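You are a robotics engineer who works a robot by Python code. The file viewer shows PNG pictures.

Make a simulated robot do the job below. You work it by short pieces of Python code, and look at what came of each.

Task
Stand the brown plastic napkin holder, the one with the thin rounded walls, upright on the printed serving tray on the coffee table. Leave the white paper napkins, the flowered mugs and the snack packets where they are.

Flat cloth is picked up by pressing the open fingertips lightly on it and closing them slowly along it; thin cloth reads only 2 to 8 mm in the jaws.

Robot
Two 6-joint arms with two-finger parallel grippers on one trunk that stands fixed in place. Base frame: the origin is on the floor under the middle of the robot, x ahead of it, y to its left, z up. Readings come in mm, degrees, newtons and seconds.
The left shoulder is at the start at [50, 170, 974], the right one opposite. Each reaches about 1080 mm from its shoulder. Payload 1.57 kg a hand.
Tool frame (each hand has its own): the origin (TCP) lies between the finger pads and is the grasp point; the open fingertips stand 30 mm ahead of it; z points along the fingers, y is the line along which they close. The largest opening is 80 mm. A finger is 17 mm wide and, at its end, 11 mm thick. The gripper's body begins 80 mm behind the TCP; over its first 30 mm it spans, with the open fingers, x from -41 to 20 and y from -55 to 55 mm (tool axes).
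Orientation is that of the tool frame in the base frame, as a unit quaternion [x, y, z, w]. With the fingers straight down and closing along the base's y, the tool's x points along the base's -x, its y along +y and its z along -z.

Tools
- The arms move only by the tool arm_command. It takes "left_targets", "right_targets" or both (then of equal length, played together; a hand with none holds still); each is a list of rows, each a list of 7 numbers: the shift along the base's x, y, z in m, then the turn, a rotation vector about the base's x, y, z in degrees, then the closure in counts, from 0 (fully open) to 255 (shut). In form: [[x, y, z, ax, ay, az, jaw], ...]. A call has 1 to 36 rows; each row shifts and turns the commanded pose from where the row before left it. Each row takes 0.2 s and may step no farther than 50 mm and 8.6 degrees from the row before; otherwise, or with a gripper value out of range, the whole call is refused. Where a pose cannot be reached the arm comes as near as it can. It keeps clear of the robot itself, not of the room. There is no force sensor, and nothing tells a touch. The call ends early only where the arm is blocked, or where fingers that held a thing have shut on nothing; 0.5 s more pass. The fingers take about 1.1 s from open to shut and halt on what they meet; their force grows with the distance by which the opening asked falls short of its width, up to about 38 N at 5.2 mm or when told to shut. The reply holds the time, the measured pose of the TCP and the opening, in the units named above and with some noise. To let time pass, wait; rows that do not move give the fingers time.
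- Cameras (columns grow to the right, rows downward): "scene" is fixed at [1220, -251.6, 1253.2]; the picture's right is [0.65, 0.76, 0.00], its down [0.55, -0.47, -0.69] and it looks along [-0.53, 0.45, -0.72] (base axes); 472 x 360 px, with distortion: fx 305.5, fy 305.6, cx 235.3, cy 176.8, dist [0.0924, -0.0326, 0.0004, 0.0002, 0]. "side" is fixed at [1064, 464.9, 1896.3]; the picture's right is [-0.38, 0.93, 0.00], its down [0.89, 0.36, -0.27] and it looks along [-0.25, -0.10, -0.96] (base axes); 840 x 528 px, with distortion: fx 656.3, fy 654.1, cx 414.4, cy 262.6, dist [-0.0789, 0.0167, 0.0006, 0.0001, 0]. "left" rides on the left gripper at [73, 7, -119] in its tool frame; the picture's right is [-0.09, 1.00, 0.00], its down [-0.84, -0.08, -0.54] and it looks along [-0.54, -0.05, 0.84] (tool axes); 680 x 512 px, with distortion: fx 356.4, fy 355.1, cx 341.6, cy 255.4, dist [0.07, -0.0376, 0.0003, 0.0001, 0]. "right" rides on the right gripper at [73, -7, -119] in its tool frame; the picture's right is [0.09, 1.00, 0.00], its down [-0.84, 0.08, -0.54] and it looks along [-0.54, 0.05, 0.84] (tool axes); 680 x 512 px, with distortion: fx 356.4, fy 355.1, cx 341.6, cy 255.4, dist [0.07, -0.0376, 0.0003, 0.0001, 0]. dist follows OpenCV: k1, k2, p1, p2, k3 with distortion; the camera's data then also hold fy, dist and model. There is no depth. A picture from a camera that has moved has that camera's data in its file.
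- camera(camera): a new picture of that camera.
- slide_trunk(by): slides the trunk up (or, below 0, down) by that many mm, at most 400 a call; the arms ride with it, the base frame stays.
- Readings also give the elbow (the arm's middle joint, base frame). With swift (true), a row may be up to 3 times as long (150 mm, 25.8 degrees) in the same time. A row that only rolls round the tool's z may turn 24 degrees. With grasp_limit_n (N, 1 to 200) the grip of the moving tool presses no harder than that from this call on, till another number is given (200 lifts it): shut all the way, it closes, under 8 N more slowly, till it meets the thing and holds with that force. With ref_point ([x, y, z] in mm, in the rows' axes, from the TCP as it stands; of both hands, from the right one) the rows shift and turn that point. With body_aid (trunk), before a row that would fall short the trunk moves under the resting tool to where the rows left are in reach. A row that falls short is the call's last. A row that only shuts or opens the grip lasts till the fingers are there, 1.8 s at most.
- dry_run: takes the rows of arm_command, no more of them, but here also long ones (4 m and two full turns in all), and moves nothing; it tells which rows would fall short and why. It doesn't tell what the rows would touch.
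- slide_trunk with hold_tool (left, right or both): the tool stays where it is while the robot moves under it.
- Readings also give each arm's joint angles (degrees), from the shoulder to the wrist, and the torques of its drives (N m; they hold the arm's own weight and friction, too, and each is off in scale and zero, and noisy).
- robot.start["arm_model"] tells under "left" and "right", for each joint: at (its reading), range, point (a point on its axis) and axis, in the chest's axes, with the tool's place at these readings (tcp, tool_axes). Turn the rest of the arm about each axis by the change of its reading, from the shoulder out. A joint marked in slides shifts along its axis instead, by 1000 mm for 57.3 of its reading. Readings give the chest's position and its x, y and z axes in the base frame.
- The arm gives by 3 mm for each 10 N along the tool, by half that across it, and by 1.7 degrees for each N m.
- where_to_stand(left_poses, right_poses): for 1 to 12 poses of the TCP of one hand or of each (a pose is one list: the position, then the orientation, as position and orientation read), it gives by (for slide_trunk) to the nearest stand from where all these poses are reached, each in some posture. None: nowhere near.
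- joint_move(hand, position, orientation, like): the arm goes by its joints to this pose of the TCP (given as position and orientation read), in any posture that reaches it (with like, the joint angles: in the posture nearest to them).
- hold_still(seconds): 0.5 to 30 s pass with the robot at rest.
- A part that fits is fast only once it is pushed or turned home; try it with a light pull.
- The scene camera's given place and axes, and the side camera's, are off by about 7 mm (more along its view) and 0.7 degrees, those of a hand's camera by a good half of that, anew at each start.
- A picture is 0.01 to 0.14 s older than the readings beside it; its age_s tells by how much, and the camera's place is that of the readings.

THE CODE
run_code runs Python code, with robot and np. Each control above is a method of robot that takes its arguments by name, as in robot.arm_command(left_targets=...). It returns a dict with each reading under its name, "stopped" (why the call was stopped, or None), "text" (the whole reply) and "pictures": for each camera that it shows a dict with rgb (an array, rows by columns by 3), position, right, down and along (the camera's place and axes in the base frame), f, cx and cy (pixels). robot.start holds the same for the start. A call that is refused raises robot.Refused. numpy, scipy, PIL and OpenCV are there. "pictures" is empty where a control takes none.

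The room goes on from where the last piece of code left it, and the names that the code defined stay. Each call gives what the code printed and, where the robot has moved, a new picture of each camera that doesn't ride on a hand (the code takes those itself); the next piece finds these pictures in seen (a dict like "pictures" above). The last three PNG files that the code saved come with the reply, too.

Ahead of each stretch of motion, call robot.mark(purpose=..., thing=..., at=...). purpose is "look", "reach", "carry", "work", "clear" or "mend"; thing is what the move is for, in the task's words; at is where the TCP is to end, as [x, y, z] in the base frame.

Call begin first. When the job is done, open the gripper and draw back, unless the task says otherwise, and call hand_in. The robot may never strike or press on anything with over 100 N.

Request:
begin()

```text
The code runs in /workdir/runs/start0.
time: 0.0
left_position: [292.0, 598.8, 752.0]
left_orientation: [0.0, 1.0, 0.0, 0.0]
left_grip_width: 79.9
left_joint angles: [60.5, 0.0, 3.1, 2.1, 0.0, -90.0, -60.5]
left_joint torques: [0.04, -0.04, -0.03, -0.07, -0.02, 0.0, 0.01]
left_elbow: [244.8, 512.7, 972.5]
right_position: [707.9, -133.4, 752.6]
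right_orientation: [0.001, 1.0, 0.0, -0.001]
right_grip_width: 80.1
right_joint angles: [-3.2, 0.0, 6.5, 8.3, 0.0, -90.0, 3.2]
right_joint torques: [0.11, -0.1, -0.08, -0.32, -0.04, -0.01, 0.01]
right_elbow: [606.1, -139.6, 973.3]
trunk travel left (down, up): [-479.0, 491.0]
chest position: [0.2, -0.1, 973.1]
chest axes: [[1.0, 0.0, -0.0002], [0.0, 1.0, -0.0006], [0.0002, 0.0006, 1.0]]
at 0 s; pictures: scene, side
```

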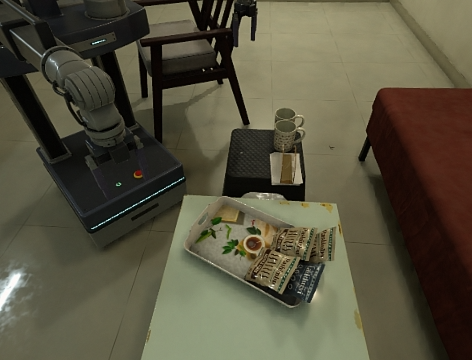

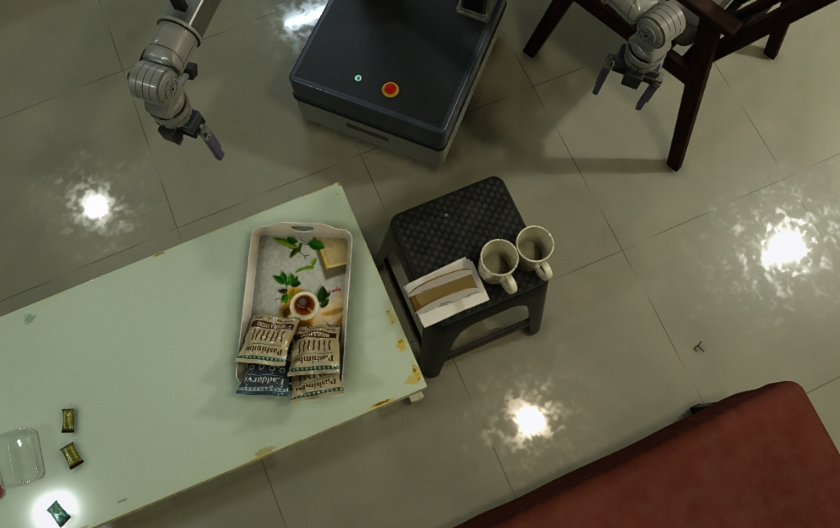

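```python
from PIL import Image
import cv2
print(robot.start.keys())
P=robot.start['pictures']
for k,v in P.items():
    print(k,{a:(b if a!='rgb' else b.shape) for a,b in v.items()})
def crop(p,box,s,name):
    im=Image.fromarray(p['rgb']).crop(box)
    im=im.resize((im.width*s,im.height*s),Image.BICUBIC); im.save(name)
crop(P['side'],(380,200,580,360),6,'a.png')
crop(P['scene'],(220,95,340,215),8,'b.png')
crop(P['side'],(220,205,380,415),5,'c.png')
print(robot.start['arm_model'])
```

```text
dict_keys(['stopped', 'text', 'time', 'left_position', 'left_orientation', 'left_grip_width', 'left_joint angles', 'left_joint torques', 'left_elbow', 'right_position', 'right_orientation', 'right_grip_width', 'right_joint angles', 'right_joint torques', 'right_elbow', 'trunk travel left (down, up)', 'chest position', 'chest axes', 'pictures', 'arm_model'])
scene {'position': array([1220. , -251.6, 1253.2]), 'right': array([0.6485, 0.7613, 0.    ]), 'down': array([ 0.5485, -0.4672, -0.6935]), 'along': array([-0.5279,  0.4497, -0.7205]), 'f': 305.5, 'cx': 235.3, 'cy': 176.8, 'fy': 305.6, 'dist': array([ 0.0924, -0.0326,  0.0004,  0.0002,  0.    ]), 'model': 'radial', 'age_s': 0.034, 'rgb': (360, 472, 3)}
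right {'position': array([ 633.8, -139.4,  872.3]), 'right': array([-9.120e-02,  9.958e-01, -8.000e-04]), 'down': array([0.8367, 0.0771, 0.5422]), 'along': array([ 0.5399,  0.0489, -0.8402]), 'f': 356.4, 'cx': 341.6, 'cy': 255.4, 'fy': 355.1, 'dist': array([ 0.07  , -0.0376,  0.0003,  0.0001,  0.    ]), 'model': 'radial', 'age_s': 0.043, 'rgb': (512, 680, 3)}
left {'position': array([217.8, 605.6, 872.7]), 'right': array([ 0.0933,  0.9957, -0.0015]), 'down': array([ 0.8373, -0.0776,  0.541 ]), 'along': array([ 0.5386, -0.0518, -0.841 ]), 'f': 356.4, 'cx': 341.6, 'cy': 255.4, 'fy': 355.1, 'dist': array([ 0.07  , -0.0376,  0.0003,  0.0001,  0.    ]), 'model': 'radial', 'age_s': 0.052, 'rgb': (512, 680, 3)}
side {'position': array([1064. ,  464.9, 1896.3]), 'right': array([-0.3775,  0.926 ,  0.    ]), 'down': array([ 0.8928,  0.364 , -0.2655]), 'along': array([-0.2458, -0.1002, -0.9641]), 'f': 656.3, 'cx': 414.4, 'cy': 262.6, 'fy': 654.1, 'dist': array([-0.0789,  0.0167,  0.0006,  0.0001,  0.    ]), 'model': 'radial', 'age_s': 0.056, 'rgb': (528, 840, 3)}
{'left': {'at': [60.52, 0.0, 3.15, 2.09, 0.0, -90.01, -60.52], 'range': [[-107.0, 107.0], [0.0, 0.0], [0.0, 14.0], [0.0, 14.0], [-164.0, 164.0], [-115.0, 115.0], [-172.0, 172.0]], 'point': [[49.8, 169.5, -109.2], [49.8, 169.4, 0.8], [214.6, 460.9, 1.0], [242.4, 510.1, 1.0], [242.4, 510.1, 1.0], [291.6, 597.2, 1.1], [291.7, 597.2, -63.9]], 'axis': [[-0.0002, -0.0006, 1.0], [0.0, 0.0, 0.0], [0.4921, 0.8705, 0.0006], [0.4921, 0.8705, 0.0006], [-0.4921, -0.8705, -0.0006], [0.8705, -0.4921, -0.0002], [-0.0001, -0.0006, 1.0]], 'slides': [False, False, True, True, False, False, False], 'tcp': [291.7, 597.3, -218.9], 'tool_axes': [[-1.0, 0.0, -0.0001], [0.0, 1.0, 0.0006], [0.0001, 0.0006, -1.0]]}, 'right': {'at': [-3.15, 0.0, 6.52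, 8.27, 0.0, -90.0, 3.15], 'range': [[-107.0, 107.0], [0.0, 0.0], [0.0, 14.0], [0.0, 14.0], [-164.0, 164.0], [-115.0, 115.0], [-172.0, 172.0]], 'point': [[49.8, -170.5, -109.4], [49.8, -170.6, 0.6], [443.0, -149.0, 0.7], [607.2, -139.9, 0.7], [607.2, -139.9, 0.7], [707.0, -134.4, 0.7], [707.0, -134.4, -64.3]], 'axis': [[0.0002, 0.0006, -1.0], [0.0, 0.0, 0.0], [0.9985, 0.055, 0.0002], [0.9985, 0.055, 0.0002], [0.9985, 0.055, 0.0002], [0.055, -0.9985, -0.0006], [0.0002, 0.0006, -1.0]], 'slides': [False, False, True, True, False, False, False], 'tcp': [707.1, -134.3, -219.3], 'tool_axes': [[-1.0, 0.0, -0.0002], [0.0, 1.0, 0.0006], [0.0002, 0.0006, -1.0]]}}
at 0 s; pictures: a.png, b.png, c.png
```

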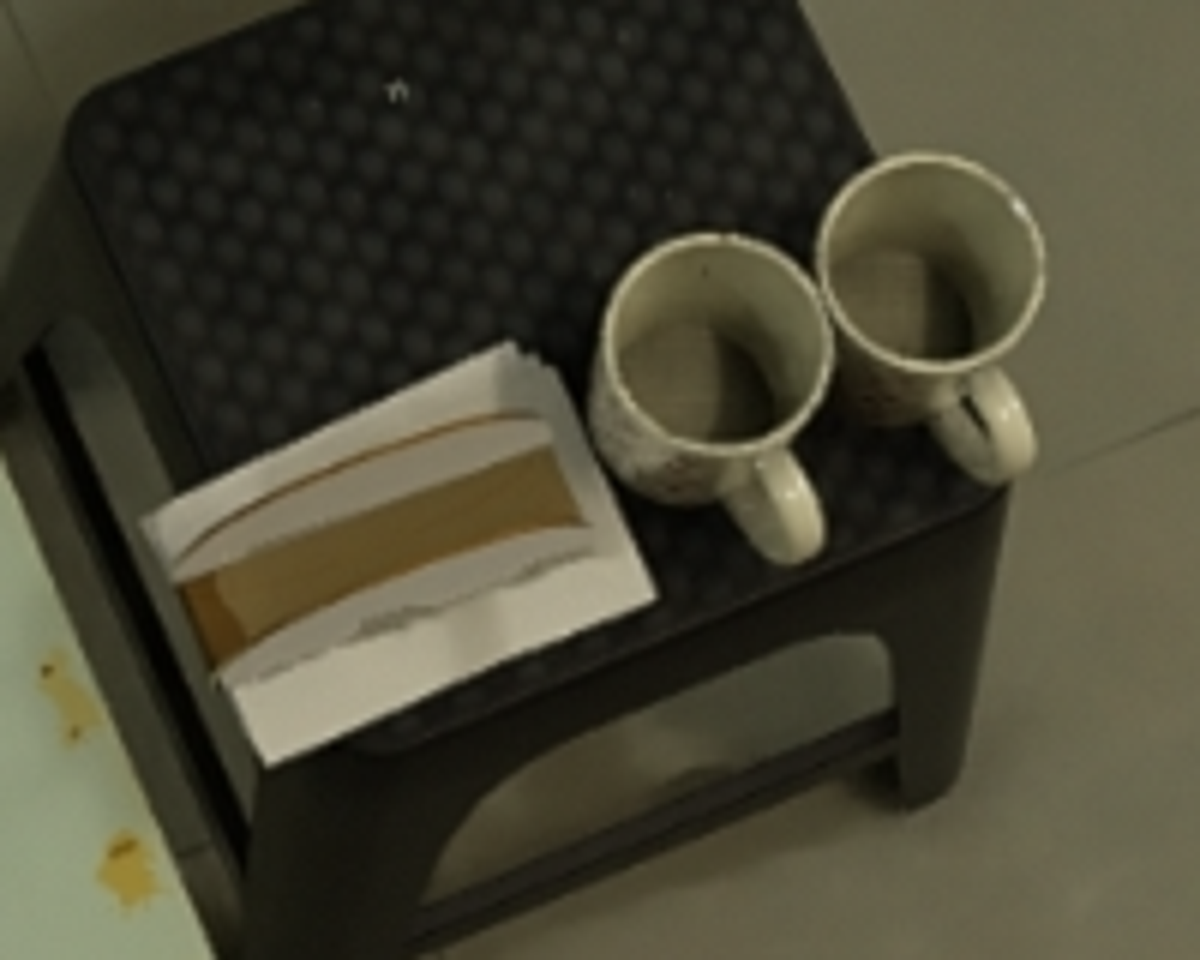

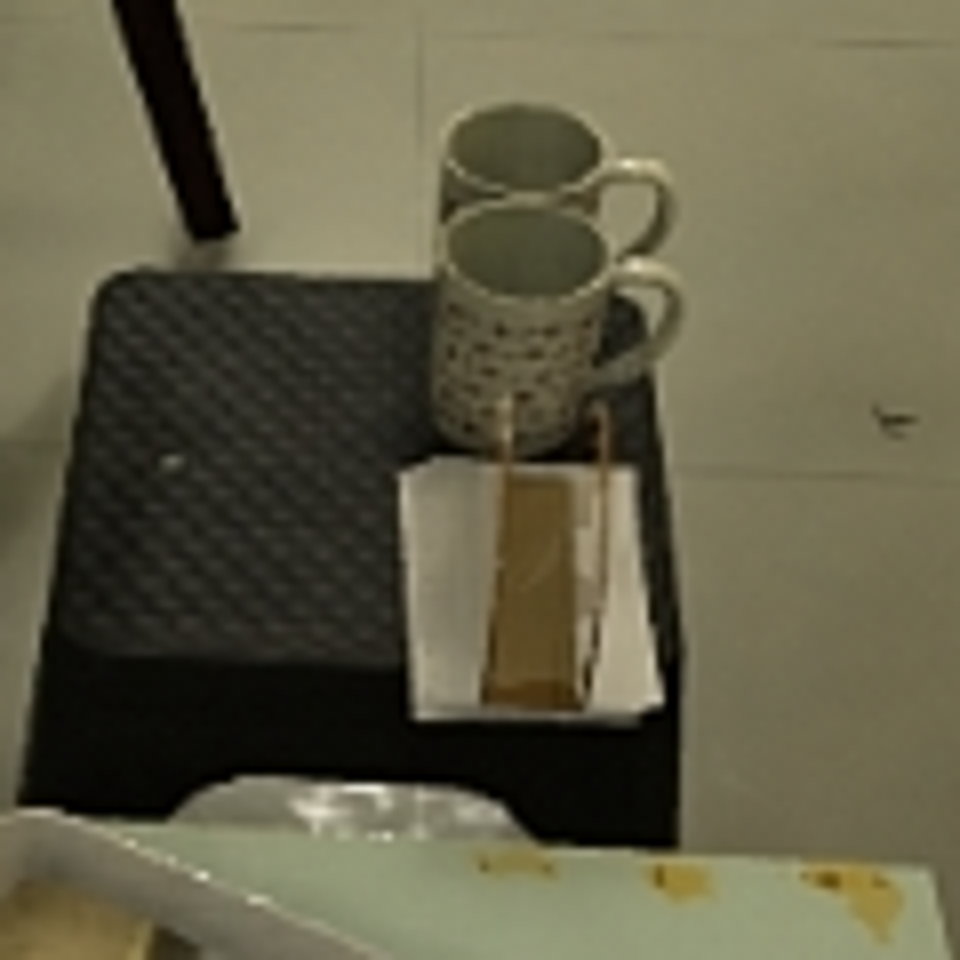

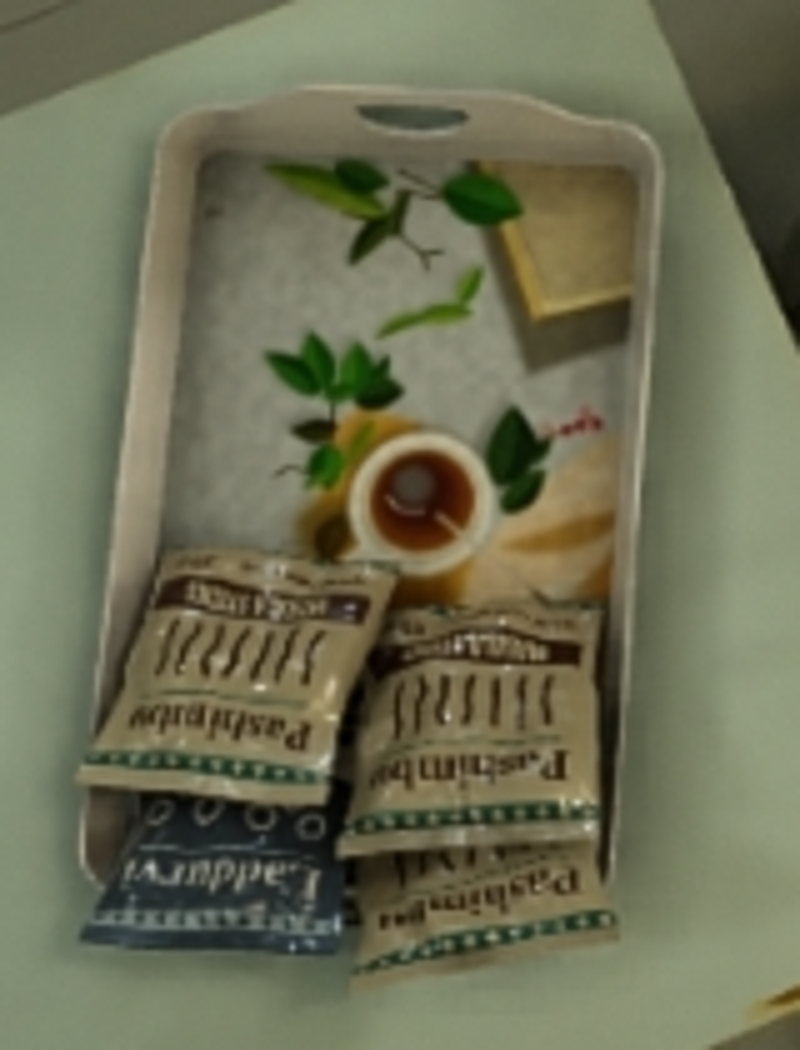

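```python
Image.fromarray(P['left']['rgb']).save('a.png')
Image.fromarray(P['right']['rgb']).save('b.png')
def ray(p,u,v):
    K=np.array([[p['f'],0,p['cx']],[0,p['fy'],p['cy']],[0,0,1]])
    x=cv2.undistortPoints(np.array([[[u,v]]],float),K,np.array(p['dist']))[0,0]
    d=p['right']*x[0]+p['down']*x[1]+p['along']
    return np.array(p['position'],float),d/np.linalg.norm(d)
def onz(p,u,v,z):
    o,d=ray(p,u,v); return o+d*(z-o[2])/d[2]
def tri(*obs):
    A=np.zeros((3,3));b=np.zeros(3);R=[ray(*o) for o in obs]
    for o,d in R:
        M=np.eye(3)-np.outer(d,d);A+=M;b+=M@o
    x=np.linalg.solve(A,b)
    return x.round(1),[round(float(np.linalg.norm(np.cross(x-o,d))),1) for o,d in R]
def proj(p,X):
    X=np.atleast_2d(np.array(X,float))-p['position']
    Xc=np.stack([X@p['right'],X@p['down'],X@p['along']],1)
    K=np.array([[p['f'],0,p['cx']],[0,p['fy'],p['cy']],[0,0,1]])
    return cv2.projectPoints(Xc,np.zeros(3),np.zeros(3),K,np.array(p['dist']))[0][:,0]
S=P['side'];C=P['scene']
def sa(x,y): return (S,380+(x+.5)/6-.5,200+(y+.5)/6-.5)
def cb(x,y): return (C,220+(x+.5)/8-.5,95+(y+.5)/8-.5)
print('base corners')
print(tri(sa(175,587),cb(480,705)))
print(tri(sa(217,675),cb(585,708)))
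print(tri(sa(551,446),cb(505,475)))
print(tri(sa(587,526),cb(572,478)))
print('napkin')
print(tri(sa(140,520),cb(412,720)),tri(sa(268,768),cb(664,708)),tri(sa(657,597),cb(636,468)),tri(sa(513,341),cb(400,475)))
print('mug rims',tri(sa(718,340),cb(526,248)),tri(sa(932,262),cb(523,150)))
print('table corners',tri((S,337,183),(C,184,195)),tri((S,426,386),(C,336,203)))
print('tea print',tri((S,304.5,305),(C,253,243)))
```

```text
base corners
(array([775.9, 333.8, 474.9]), [5.1, 5.1])
(array([805. , 362.5, 479.3]), [1.4, 1.4])
(array([678.7, 445.1, 479.8]), [0.5, 0.5])
(array([701.3, 468. , 479.4]), [1.5, 1.5])
napkin
(array([756.4, 311.5, 465.6]), [3.9, 3.9]) (array([827.2, 391.7, 475.7]), [3.6, 3.6]) (array([714.2, 501. , 474.4]), [2.8, 2.8]) (array([641.4, 416.2, 470.1]), [2.4, 2.4])
mug rims (array([642.4, 485.8, 569.3]), [3.1, 3.1]) (array([584.8, 546.2, 565.3]), [3.6, 3.6])
table corners (array([575.7,  65.1, 436.8]), [2.8, 2.8]) (array([939.7, 442.2, 433. ]), [3.8, 3.8])
tea print (array([875.1, 118.1, 437.3]), [4.3, 4.3])
at 0 s; pictures: a.png, b.png
```

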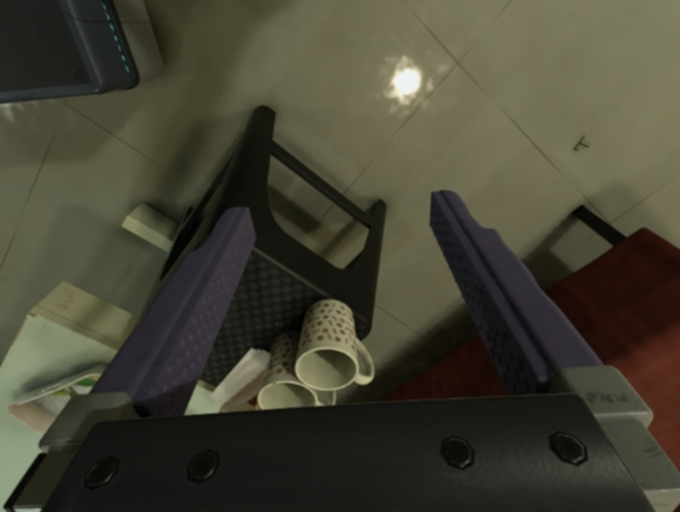

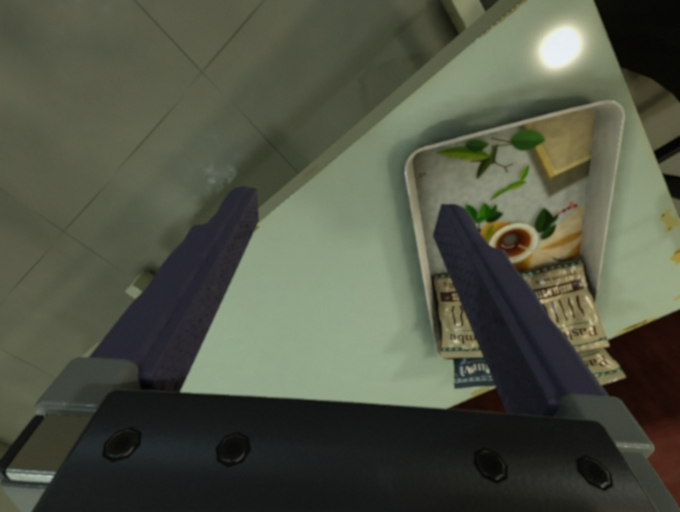

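```python
def avg(cam,n=8):
    ps=[robot.camera(camera=cam)['pictures'][cam] for _ in range(n)]
    p=dict(ps[-1]); p['rgb']=np.mean([q['rgb'].astype(float) for q in ps],0).round().astype(np.uint8)
    for k in ('position','right','down','along'): p[k]=np.mean([q[k] for q in ps],0)
    return p
S0=avg('side',4);C0=avg('scene',4)
crop(S0,(395,245,505,335),10,'a.png')
crop(C0,(260,135,315,195),16,'b.png')
r=robot.dry_run(left_targets=[[0.448,-0.197,0,0,0,-47,0]]);print(r['text'])
r=robot.dry_run(left_targets=[[0.448,-0.197,0,0,0,-47,0]]+[[0,0,-0.02,0,0,0,0]]*11);print(r['text'])
for uv in [(337,183),(0,316),(426,386)]: print(onz(S,*uv,435))
def sc(x,y): return (S,220+(x+.5)/5-.5,205+(y+.5)/5-.5)
for xy in [(203,155),(637,168),(162,545),(395,570),(400,605),(610,600)]: print(xy,onz(*sc(*xy),438))
```

```text
every row is in reach
left hand would fall short: row 2, 3, 4, 5, 6, 7, 8, 9, 10, 11, 12 (row 2: the arm can't take that pose from this posture; short by 20.0 mm and 0.0 degrees; no clear posture reaches the last pose from here; with body_aid the robot looks for a place from which the rows are in reach)
[577.63684225  66.387255   435.        ]
[1175.36970961 -532.20233266  435.        ]
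[943.50551408 443.35854708 435.        ]
(203, 155) [767.54709474 -45.96469217 438.        ]
(637, 168) [696.68839173 145.49768236 438.        ]
(162, 545) [942.65770944  17.68838576 438.        ]
(395, 570) [912.75880321 120.85708864 438.        ]
(400, 605) [926.48503569 129.67114409 438.        ]
(610, 600) [888.42361547 216.47655641 438.        ]
at 0 s; pictures: scene, side, a.png, b.png
```

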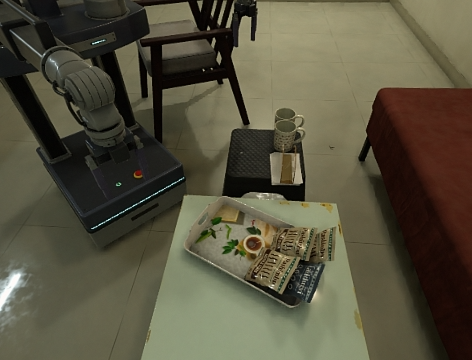

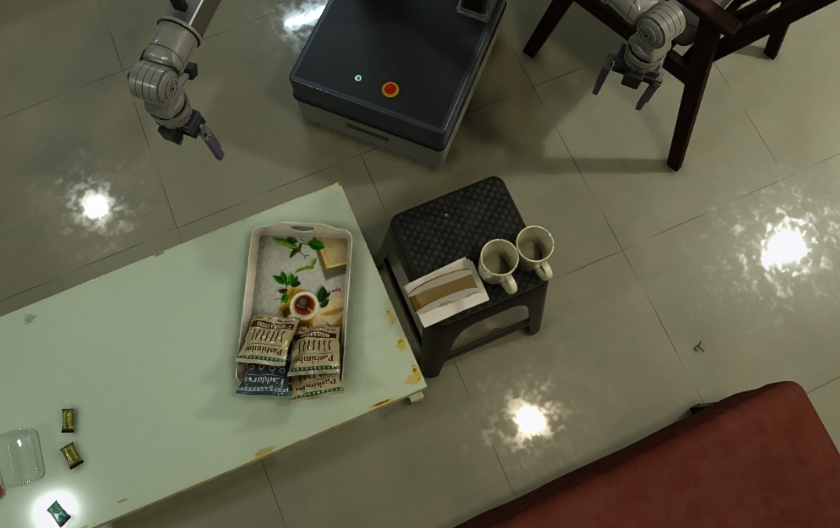

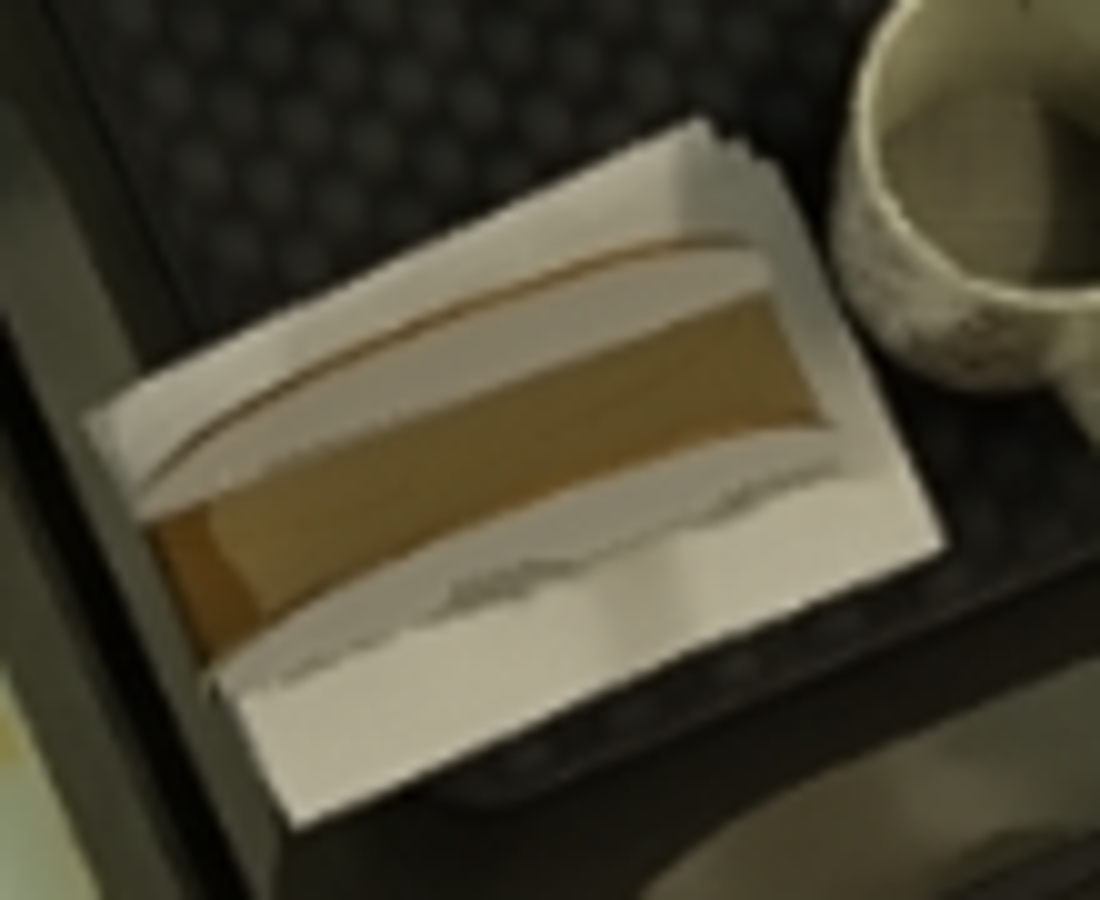

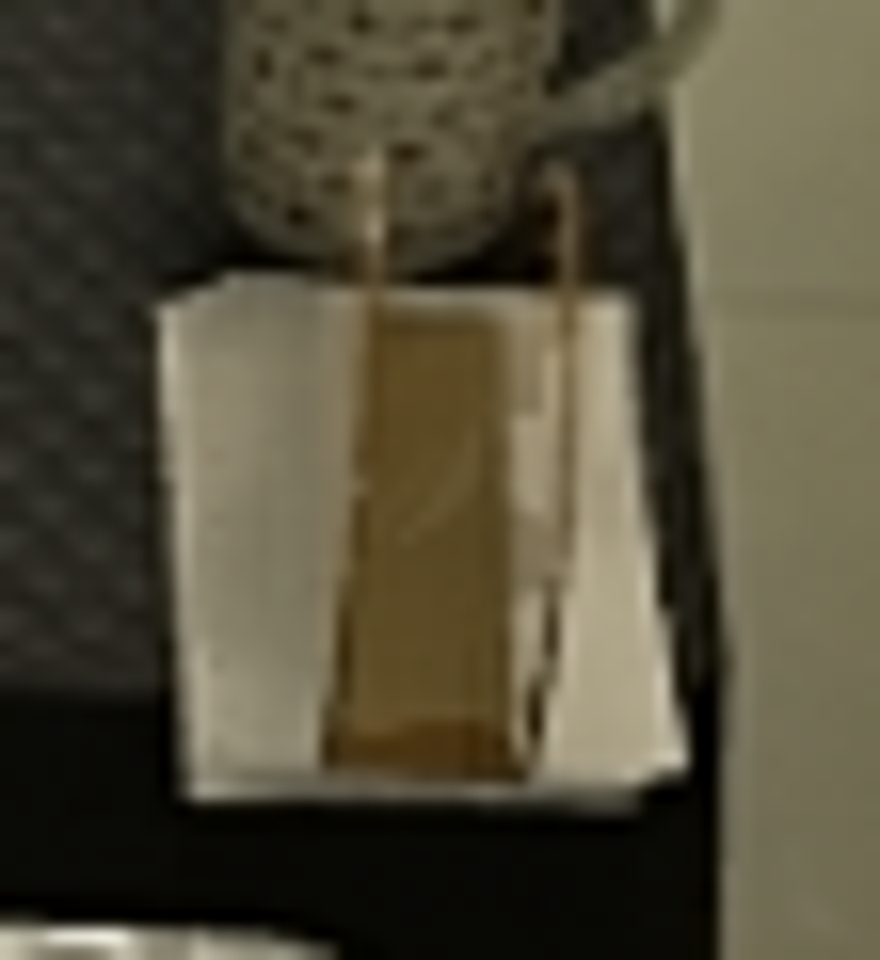

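```python
from scipy.spatial.transform import Rotation as Rot
def rows(d,rv,n,jaw):
    t=np.linspace(0,1,n+1); s=0.5-0.5*np.cos(np.pi*t); s=0.7*s+0.3*t; w=np.diff(s)
    return [[*(np.array(d)*k/1000).tolist(),*(np.array(rv)*k).tolist(),jaw] for k in w]
robot.mark(purpose="reach",thing="brown plastic napkin holder",at=[742,405,525])
R=rows([742-292,405-598.8,0],[0,0,-47],15,0)
r=robot.arm_command(left_targets=R);print(r['text'])
L1=avg('left',4)
Image.fromarray(L1['rgb']).save('a.png')
crop(L1,(260,40,440,240),5,'b.png')
```

```text
time: 3.4
left_position: [741.9, 404.2, 751.7]
left_orientation: [0.398, 0.918, -0.002, -0.003]
left_grip_width: 79.9
left_joint angles: [18.6, 0.0, 9.9, 9.0, -0.1, -90.3, -65.5]
left_joint torques: [0.32, -0.04, -0.84, -0.84, 0.0, 0.03, 0.04]
left_elbow: [647.1, 370.9, 972.8]
right_position: [708.2, -133.6, 752.1]
right_orientation: [0.001, 1.0, -0.001, -0.002]
right_grip_width: 80.1
right_joint angles: [-3.2, 0.0, 6.5, 8.3, 0.0, -90.0, 3.2]
right_joint torques: [-0.04, -0.02, 0.0, 0.16, -0.01, -0.03, 0.01]
right_elbow: [606.1, -139.6, 973.3]
left joints allow a turn about the tool's z of: [100.0, -230.0]
trunk travel left (down, up): [-479.0, 491.0]
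chest position: [1.0, 0.3, 972.4]
chest axes: [[1.0, 0.0, -0.0009], [0.0, 1.0, -0.0003], [0.0009, 0.0003, 1.0]]
at 3 s; pictures: scene, side, a.png, b.png
```

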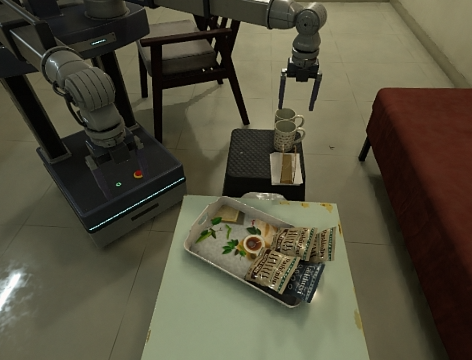

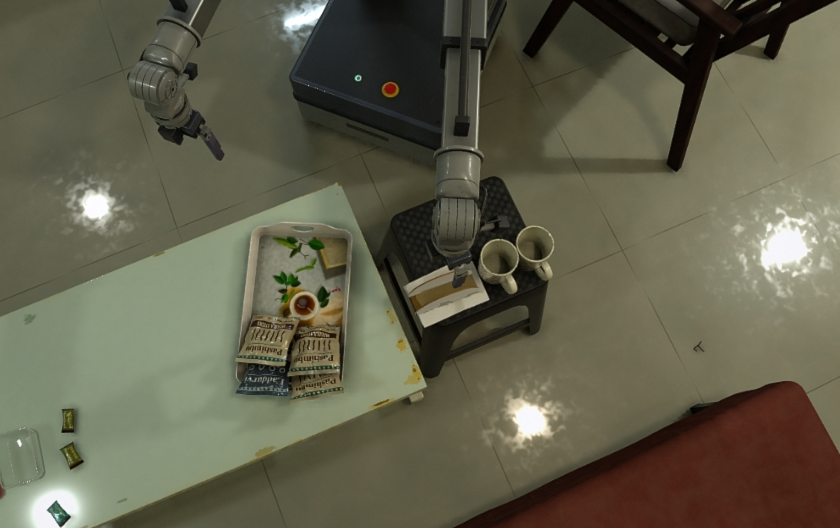

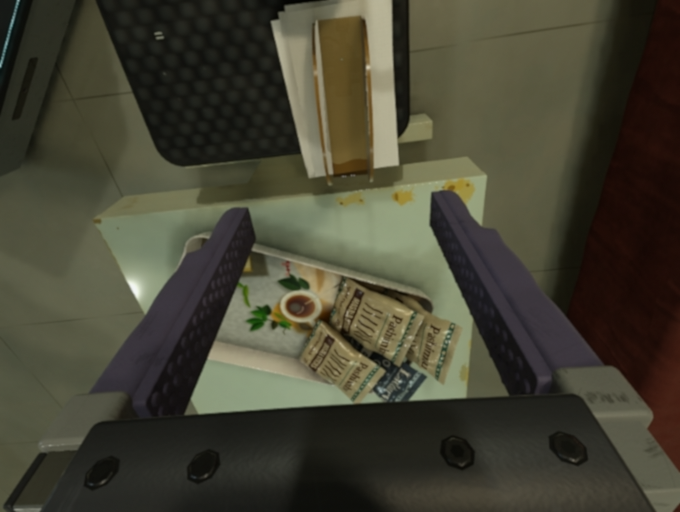

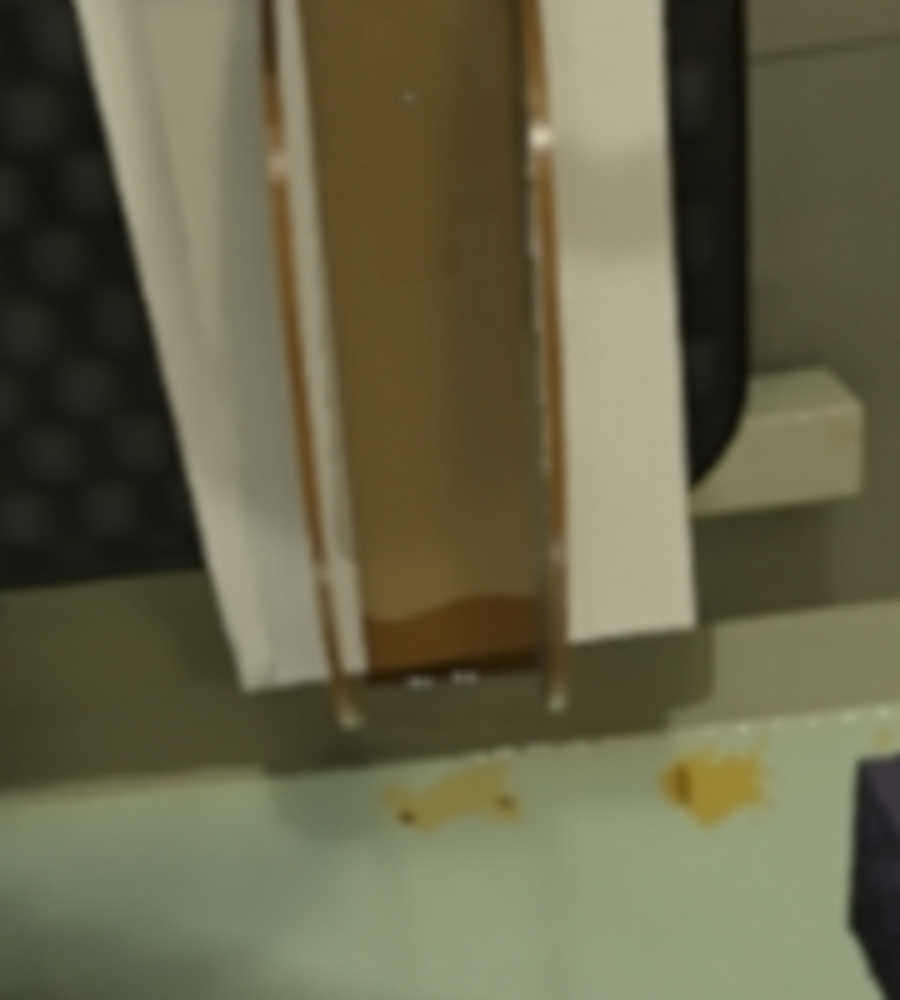

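```python
crop(L1,(290,0,400,200),6,'a.png')
def lb(x,y): return (L1,260+(x+.5)/5-.5,40+(y+.5)/5-.5)
def s10(x,y): return (S0,395+(x+.5)/10-.5,245+(y+.5)/10-.5)
def c16(x,y): return (C0,260+(x+.5)/16-.5,135+(y+.5)/16-.5)
print('napkin corner',tri(lb(696,626),s10(293,830)),tri(lb(696,626),s10(293,830),c16(690,770)))
print('napkin corner2',tri(lb(245,692),s10(80,415)),tri(lb(245,692),s10(80,415),c16(186,800)))
print('base far-left',tri(lb(366,684),s10(140,525)),tri(lb(366,684),s10(140,525),c16(325,768)))
print('base near-left',tri((L1,318.5,20),s10(772,287)),tri((L1,318.5,20),s10(772,287),c16(378,312)))
print('table corner',tri((L1,487,175),(S0,426,386),(C0,336,203)),tri((L1,94,220),(S0,337,183),(C0,184,195)))
print('tea',tri((L1,300,306),(S0,304.5,305),(C0,253,243),(P['right'],513,242)))
u=np.array([np.cos(np.radians(-47)),np.sin(np.radians(-47)),0]);n=np.array([-u[1],u[0],0]);O=np.array([741.9,404.2,0])
def loc(X): X=np.array(X)-O; return np.round([X@u,X@n,X[2]],1)
for z in (478,):
    for o in [lb(366,684),lb(537,670),(L1,318.5,20),(L1,362,16)]: print(loc(onz(*o,z)))
def onn(p,uu,vv,c):
    o,d=ray(p,uu,vv); return o+d*(c-(o-O)@n)/(d@n)
for z in (520,540,560):
    print(z,[loc(onz(*lb(*xy),z)) for xy in [(277,162),(541,136),(290,330),(550,330)]])
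for c in (-24,-21,-18):
    print(c,[loc(onn(*s10(*xy),c)) for xy in [(140,525),(772,287),(150,482),(250,410),(350,355),(450,310),(550,270),(650,244),(745,243)]])
```

```text
napkin corner (array([829.6, 393.4, 465.1]), [1.8, 1.8]) (array([826.7, 393.7, 474.9]), [3.0, 4.3, 4.4])
napkin corner2 (array([757.9, 312. , 452.1]), [1.5, 1.5]) (array([756. , 313.5, 462.7]), [3.6, 3.6, 4.8])
base far-left (array([778.1, 335.1, 462.1]), [1.3, 1.3]) (array([775.6, 336.2, 473. ]), [3.5, 4.2, 5.6])
base near-left (array([676.8, 447.7, 476.7]), [2.3, 2.3]) (array([677.2, 447.9, 477.3]), [2.1, 2.5, 0.8])
table corner (array([938.9, 444.8, 429.6]), [2.5, 4.4, 4.1]) (array([568.7,  67. , 425. ]), [4.1, 6.4, 4.3])
tea (array([873.1, 121. , 433.7]), [1.6, 5.8, 4.5, 4.2])
[ 69.  -18.4 478. ]
[ 69.1  20.7 478. ]
[-77.7 -16.2 478. ]
[-77.1  23.2 478. ]
520 [array([-40.8, -21.5, 520. ]), array([-40.7,  24.4, 520. ]), array([-13.9, -22.7, 520. ]), array([ -9.7,  24.6, 520. ])]
540 [array([-42.7, -19.9, 540. ]), array([-42.5,  23.4, 540. ]), array([-17.3, -21. , 540. ]), array([-13.3,  23.6, 540. ])]
560 [array([-44.5, -18.3, 560. ]), array([-44.4,  22.4, 560. ]), array([-20.6, -19.3, 560. ]), array([-16.9,  22.6, 560. ])]
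-24 [array([ 74.9, -24. , 451.9]), array([-78.3, -24. , 455.9]), array([ 72.2, -24. , 491.6]), array([ 49. , -24. , 525.3]), array([ 26.4, -24. , 542.2]), array([  3.9, -24. , 549.6]), array([-18.8, -24. , 552.4]), array([-42.3, -24. , 542.4]), array([-67. , -24. , 510.1])]
-21 [array([ 75.9, -21. , 466.3]), array([-75.8, -21. , 470.2]), array([ 73.2, -21. , 505.6]), array([ 50.3, -21. , 539. ]), array([ 27.9, -21. , 555.7]), array([  5.6, -21. , 563. ]), array([-16.8, -21. , 565.8]), array([-40.1, -21. , 555.9]), array([-64.6, -21. , 524. ])]
-18 [array([ 76.9, -18. , 480.7]), array([-73.3, -18. , 484.6]), array([ 74.2, -18. , 519.6]), array([ 51.5, -18. , 552.7]), array([ 29.4, -18. , 569.2]), array([  7.3, -18. , 576.5]), array([-14.9, -18. , 579.2]), array([-38. , -18. , 569.4]), array([-62.2, -18. , 537.8])]
at 3 s; pictures: a.png
```

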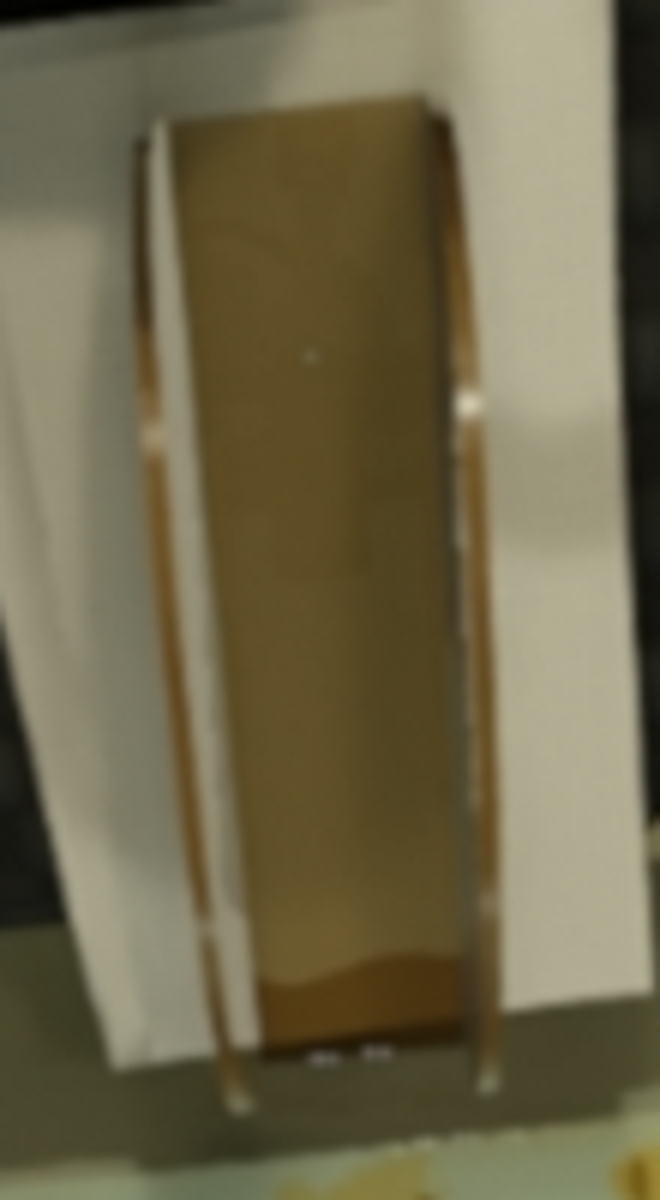

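```python
r=robot.slide_trunk(by=-135);print(r['text'])
L2=avg('left',4)
Image.fromarray(L2['rgb']).save('a.png')
crop(L2,(260,0,440,290),4,'b.png')
```

```text
time: 5.3
left_position: [741.9, 403.5, 615.3]
left_orientation: [0.397, 0.918, -0.003, -0.002]
left_grip_width: 79.9
left_joint angles: [18.6, 0.0, 9.9, 9.0, 0.0, -90.2, -65.4]
left_joint torques: [-0.48, -0.07, -0.01, 0.08, -0.06, -0.03, 0.04]
left_elbow: [648.0, 369.4, 839.1]
right_position: [708.2, -134.3, 615.9]
right_orientation: [0.001, 1.0, -0.001, -0.002]
right_grip_width: 80.1
right_joint angles: [-3.1, 0.0, 6.5, 8.3, -0.1, -90.0, 3.1]
right_joint torques: [0.44, -0.08, 0.12, 0.05, 0.0, -0.02, 0.0]
right_elbow: [607.5, -139.1, 838.0]
trunk travel left (down, up): [-344.0, 626.0]
chest position: [0.5, 0.9, 836.8]
chest axes: [[1.0, 0.0, -0.001], [0.0, 1.0, -0.0004], [0.001, 0.0004, 1.0]]
at 5 s; pictures: scene, side, a.png, b.png
```

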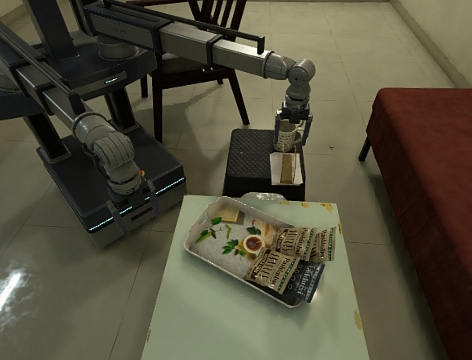

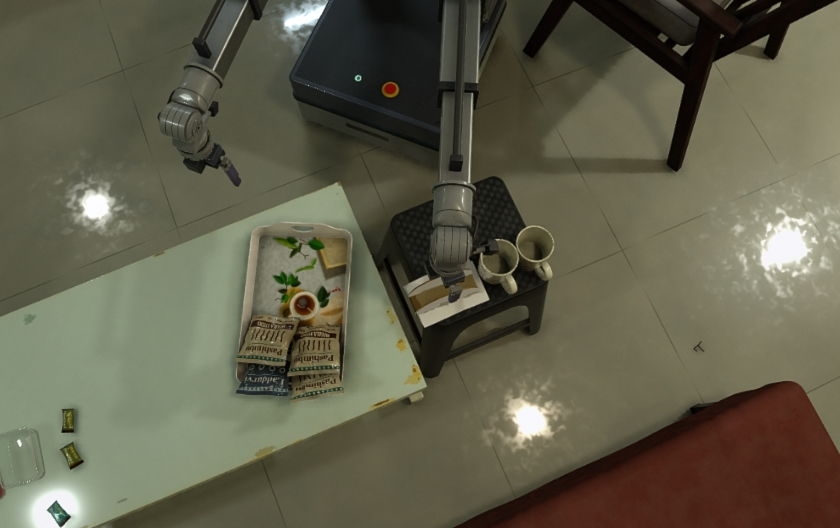

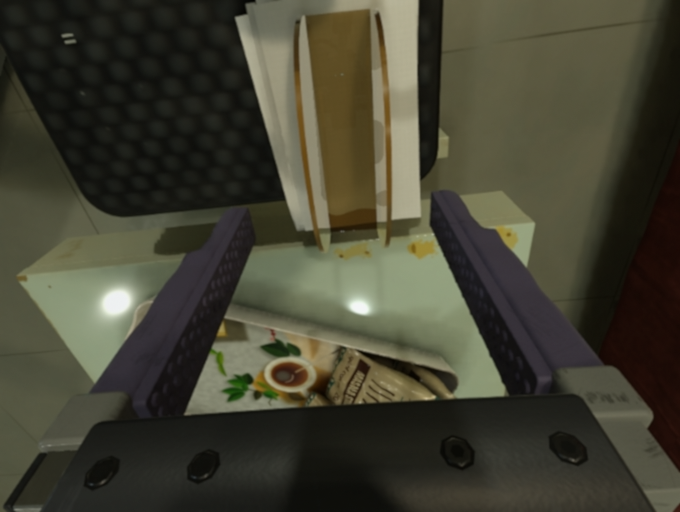

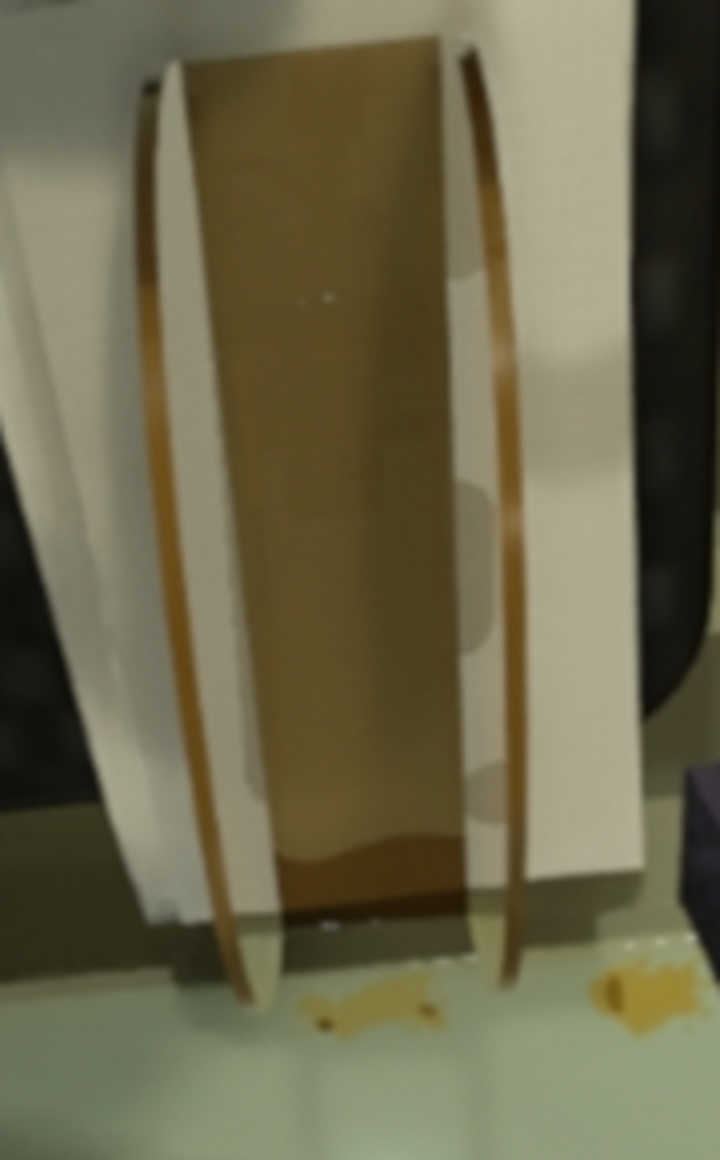

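```python
def l2(x,y): return (L2,260+(x+.5)/4-.5,(y+.5)/4-.5)
def l1(x,y): return (L1,290+(x+.5)/6-.5,(y+.5)/6-.5)
def T(*o):
    x,e=tri(*o); return loc(x),e
print('napkin c',T(l2(645,868),lb(696,626)))
print('far-left',T(l2(283,925),l1(262,1061)))
print('far-right',T(l2(467,914),l1(464,1043)))
print('near-left',T(l2(182,63),l1(168,122)))
print('near-right',T(l2(441,36),l1(424,95)))
print('stool mark',T((L2,68,39),(L1,159,35)),T((L2,68,39),(L1,159,35),sa(398,90),cb(170,462)))
print('table corner',tri((L2,534,224),(L1,487,175)),tri((L2,19,277),(L1,94,220)))
print('tea',tri((L2,290,375),(L1,300,306)),tri((L2,290,375),(L1,300,306),(P['right'],513,242)),tri((L2,290,375),(L1,300,306),(S0,304.5,305),(C0,253,243),(P['right'],513,242)))
print('stain',T(l2(324,1024),lb(406,817)),T(l2(428,1011),lb(505,802)))
for z in (465,470,475):
    print(z,[loc(onz(*l2(*xy),z)) for xy in [(283,925),(467,914),(182,63),(441,36)]])
for z in (540,550,560):
    print(z,[loc(onz(*l2(*xy),z)) for xy in [(160,570),(183,568),(503,540),(526,538)]])
# fingertips
Rl=Rot.from_quat(r['left_orientation']);pl=np.array(r['left_position'])
print(proj(L2,[pl+Rl.apply([sx*8.5,sy*40,30]) for sy in (-1,1) for sx in (1,-1)]))
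print('tip pts',loc(onz(L2,247,208,585.3)),loc(onz(L2,432,192,585.3)),loc(onz(L2,256,240,585.3)),loc(onz(L2,430,224,585.3)),loc(pl))
```

```text
napkin c (array([ 67. ,  58.9, 463.5]), [0.5, 0.5])
far-left (array([ 75.5, -18.6, 460.5]), [0.4, 0.4])
far-right (array([ 73.1,  21.4, 466.1]), [0.3, 0.3])
near-left (array([-78.6, -17.9, 460.4]), [0.6, 0.6])
near-right (array([-77.8,  20.6, 500.3]), [0.4, 0.4])
stool mark (array([ -78.6, -171.1,  461.9]), [0.2, 0.2]) (array([ -78. , -173.8,  462.8]), [2.9, 2.9, 3.7, 5.9])
table corner (array([943.2, 446.8, 421.4]), [0.2, 0.2]) (array([565.3,  65.3, 417.8]), [0.2, 0.2])
tea (array([876.8, 118.5, 427.6]), [0.9, 0.9]) (array([872.8, 124.8, 433.9]), [1.5, 1.5, 1.7]) (array([873.6, 121.5, 432.7]), [2.7, 0.6, 5.5, 5.3, 4.2])
stain (array([130.3, -14.8, 416.3]), [0.4, 0.4]) (array([127.1,  12.7, 418.6]), [0.5, 0.5])
465 [array([ 73.1, -17.8, 465. ]), array([ 73.7,  21.8, 465. ]), array([-79. , -17.3, 465. ]), array([-78.9,  22.6, 465. ])]
470 [array([ 70.4, -17.3, 470. ]), array([ 71. ,  21.5, 470. ]), array([-78.9, -16.9, 470. ]), array([-78.8,  22.3, 470. ])]
475 [array([ 67.7, -16.9, 475. ]), array([ 68.3,  21.2, 475. ]), array([-78.8, -16.5, 475. ]), array([-78.7,  22. , 475. ])]
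540 [array([-23. , -21.8, 540. ]), array([-23. , -18.7, 540. ]), array([-22.9,  24.1, 540. ]), array([-22.9,  27.1, 540. ])]
550 [array([-25.6, -20.4, 550. ]), array([-25.6, -17.4, 550. ]), array([-25.5,  23.1, 550. ]), array([-25.5,  26. , 550. ])]
560 [array([-28.2, -18.9, 560. ]), array([-28.2, -16.1, 560. ]), array([-28.1,  22.2, 560. ]), array([-28.1,  24.9, 560. ])]
[[253.13904328 206.55359967]
 [261.19919202 238.65994922]
 [430.17445129 191.40453845]
 [428.52194099 225.11783544]]
tip pts [ -7.3 -43.8 585.3] [ -8.   40.  585.3] [  9.8 -43.4 585.3] [  8.1  39.9 585.3] [ 5.000e-01 -5.000e-01  6.153e+02]
at 5 s; pictures: none, as the robot has not moved
```

```python
r=robot.slide_trunk(by=-92);print(r['text'])
L3=avg('left',4)
Image.fromarray(L3['rgb']).save('a.png')
crop(L3,(210,0,490,360),3,'b.png')
C3=avg('scene',3);crop(C3,(240,100,340,210),8,'c.png')
```

```text
time: 6.9
left_position: [741.5, 405.2, 526.3]
left_orientation: [0.397, 0.918, -0.002, -0.002]
left_grip_width: 79.9
left_joint angles: [18.6, 0.0, 9.9, 9.0, -0.1, -90.2, -65.5]
left_joint torques: [0.07, -0.03, -0.07, -0.14, -0.05, -0.01, 0.01]
left_elbow: [649.9, 370.8, 749.2]
right_position: [707.6, -134.0, 526.0]
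right_orientation: [0.001, 1.0, -0.001, -0.002]
right_grip_width: 80.1
right_joint angles: [-3.2, 0.0, 6.5, 8.3, 0.0, -90.0, 3.2]
right_joint torques: [0.61, -0.1, -0.28, -0.34, -0.05, 0.0, -0.02]
right_elbow: [606.9, -138.5, 746.4]
trunk travel left (down, up): [-252.0, 718.0]
chest position: [1.0, 0.6, 746.1]
chest axes: [[1.0, 0.0, -0.0008], [0.0, 1.0, -0.0004], [0.0008, 0.0004, 1.0]]
at 7 s; pictures: scene, side, a.png, b.png, c.png
```

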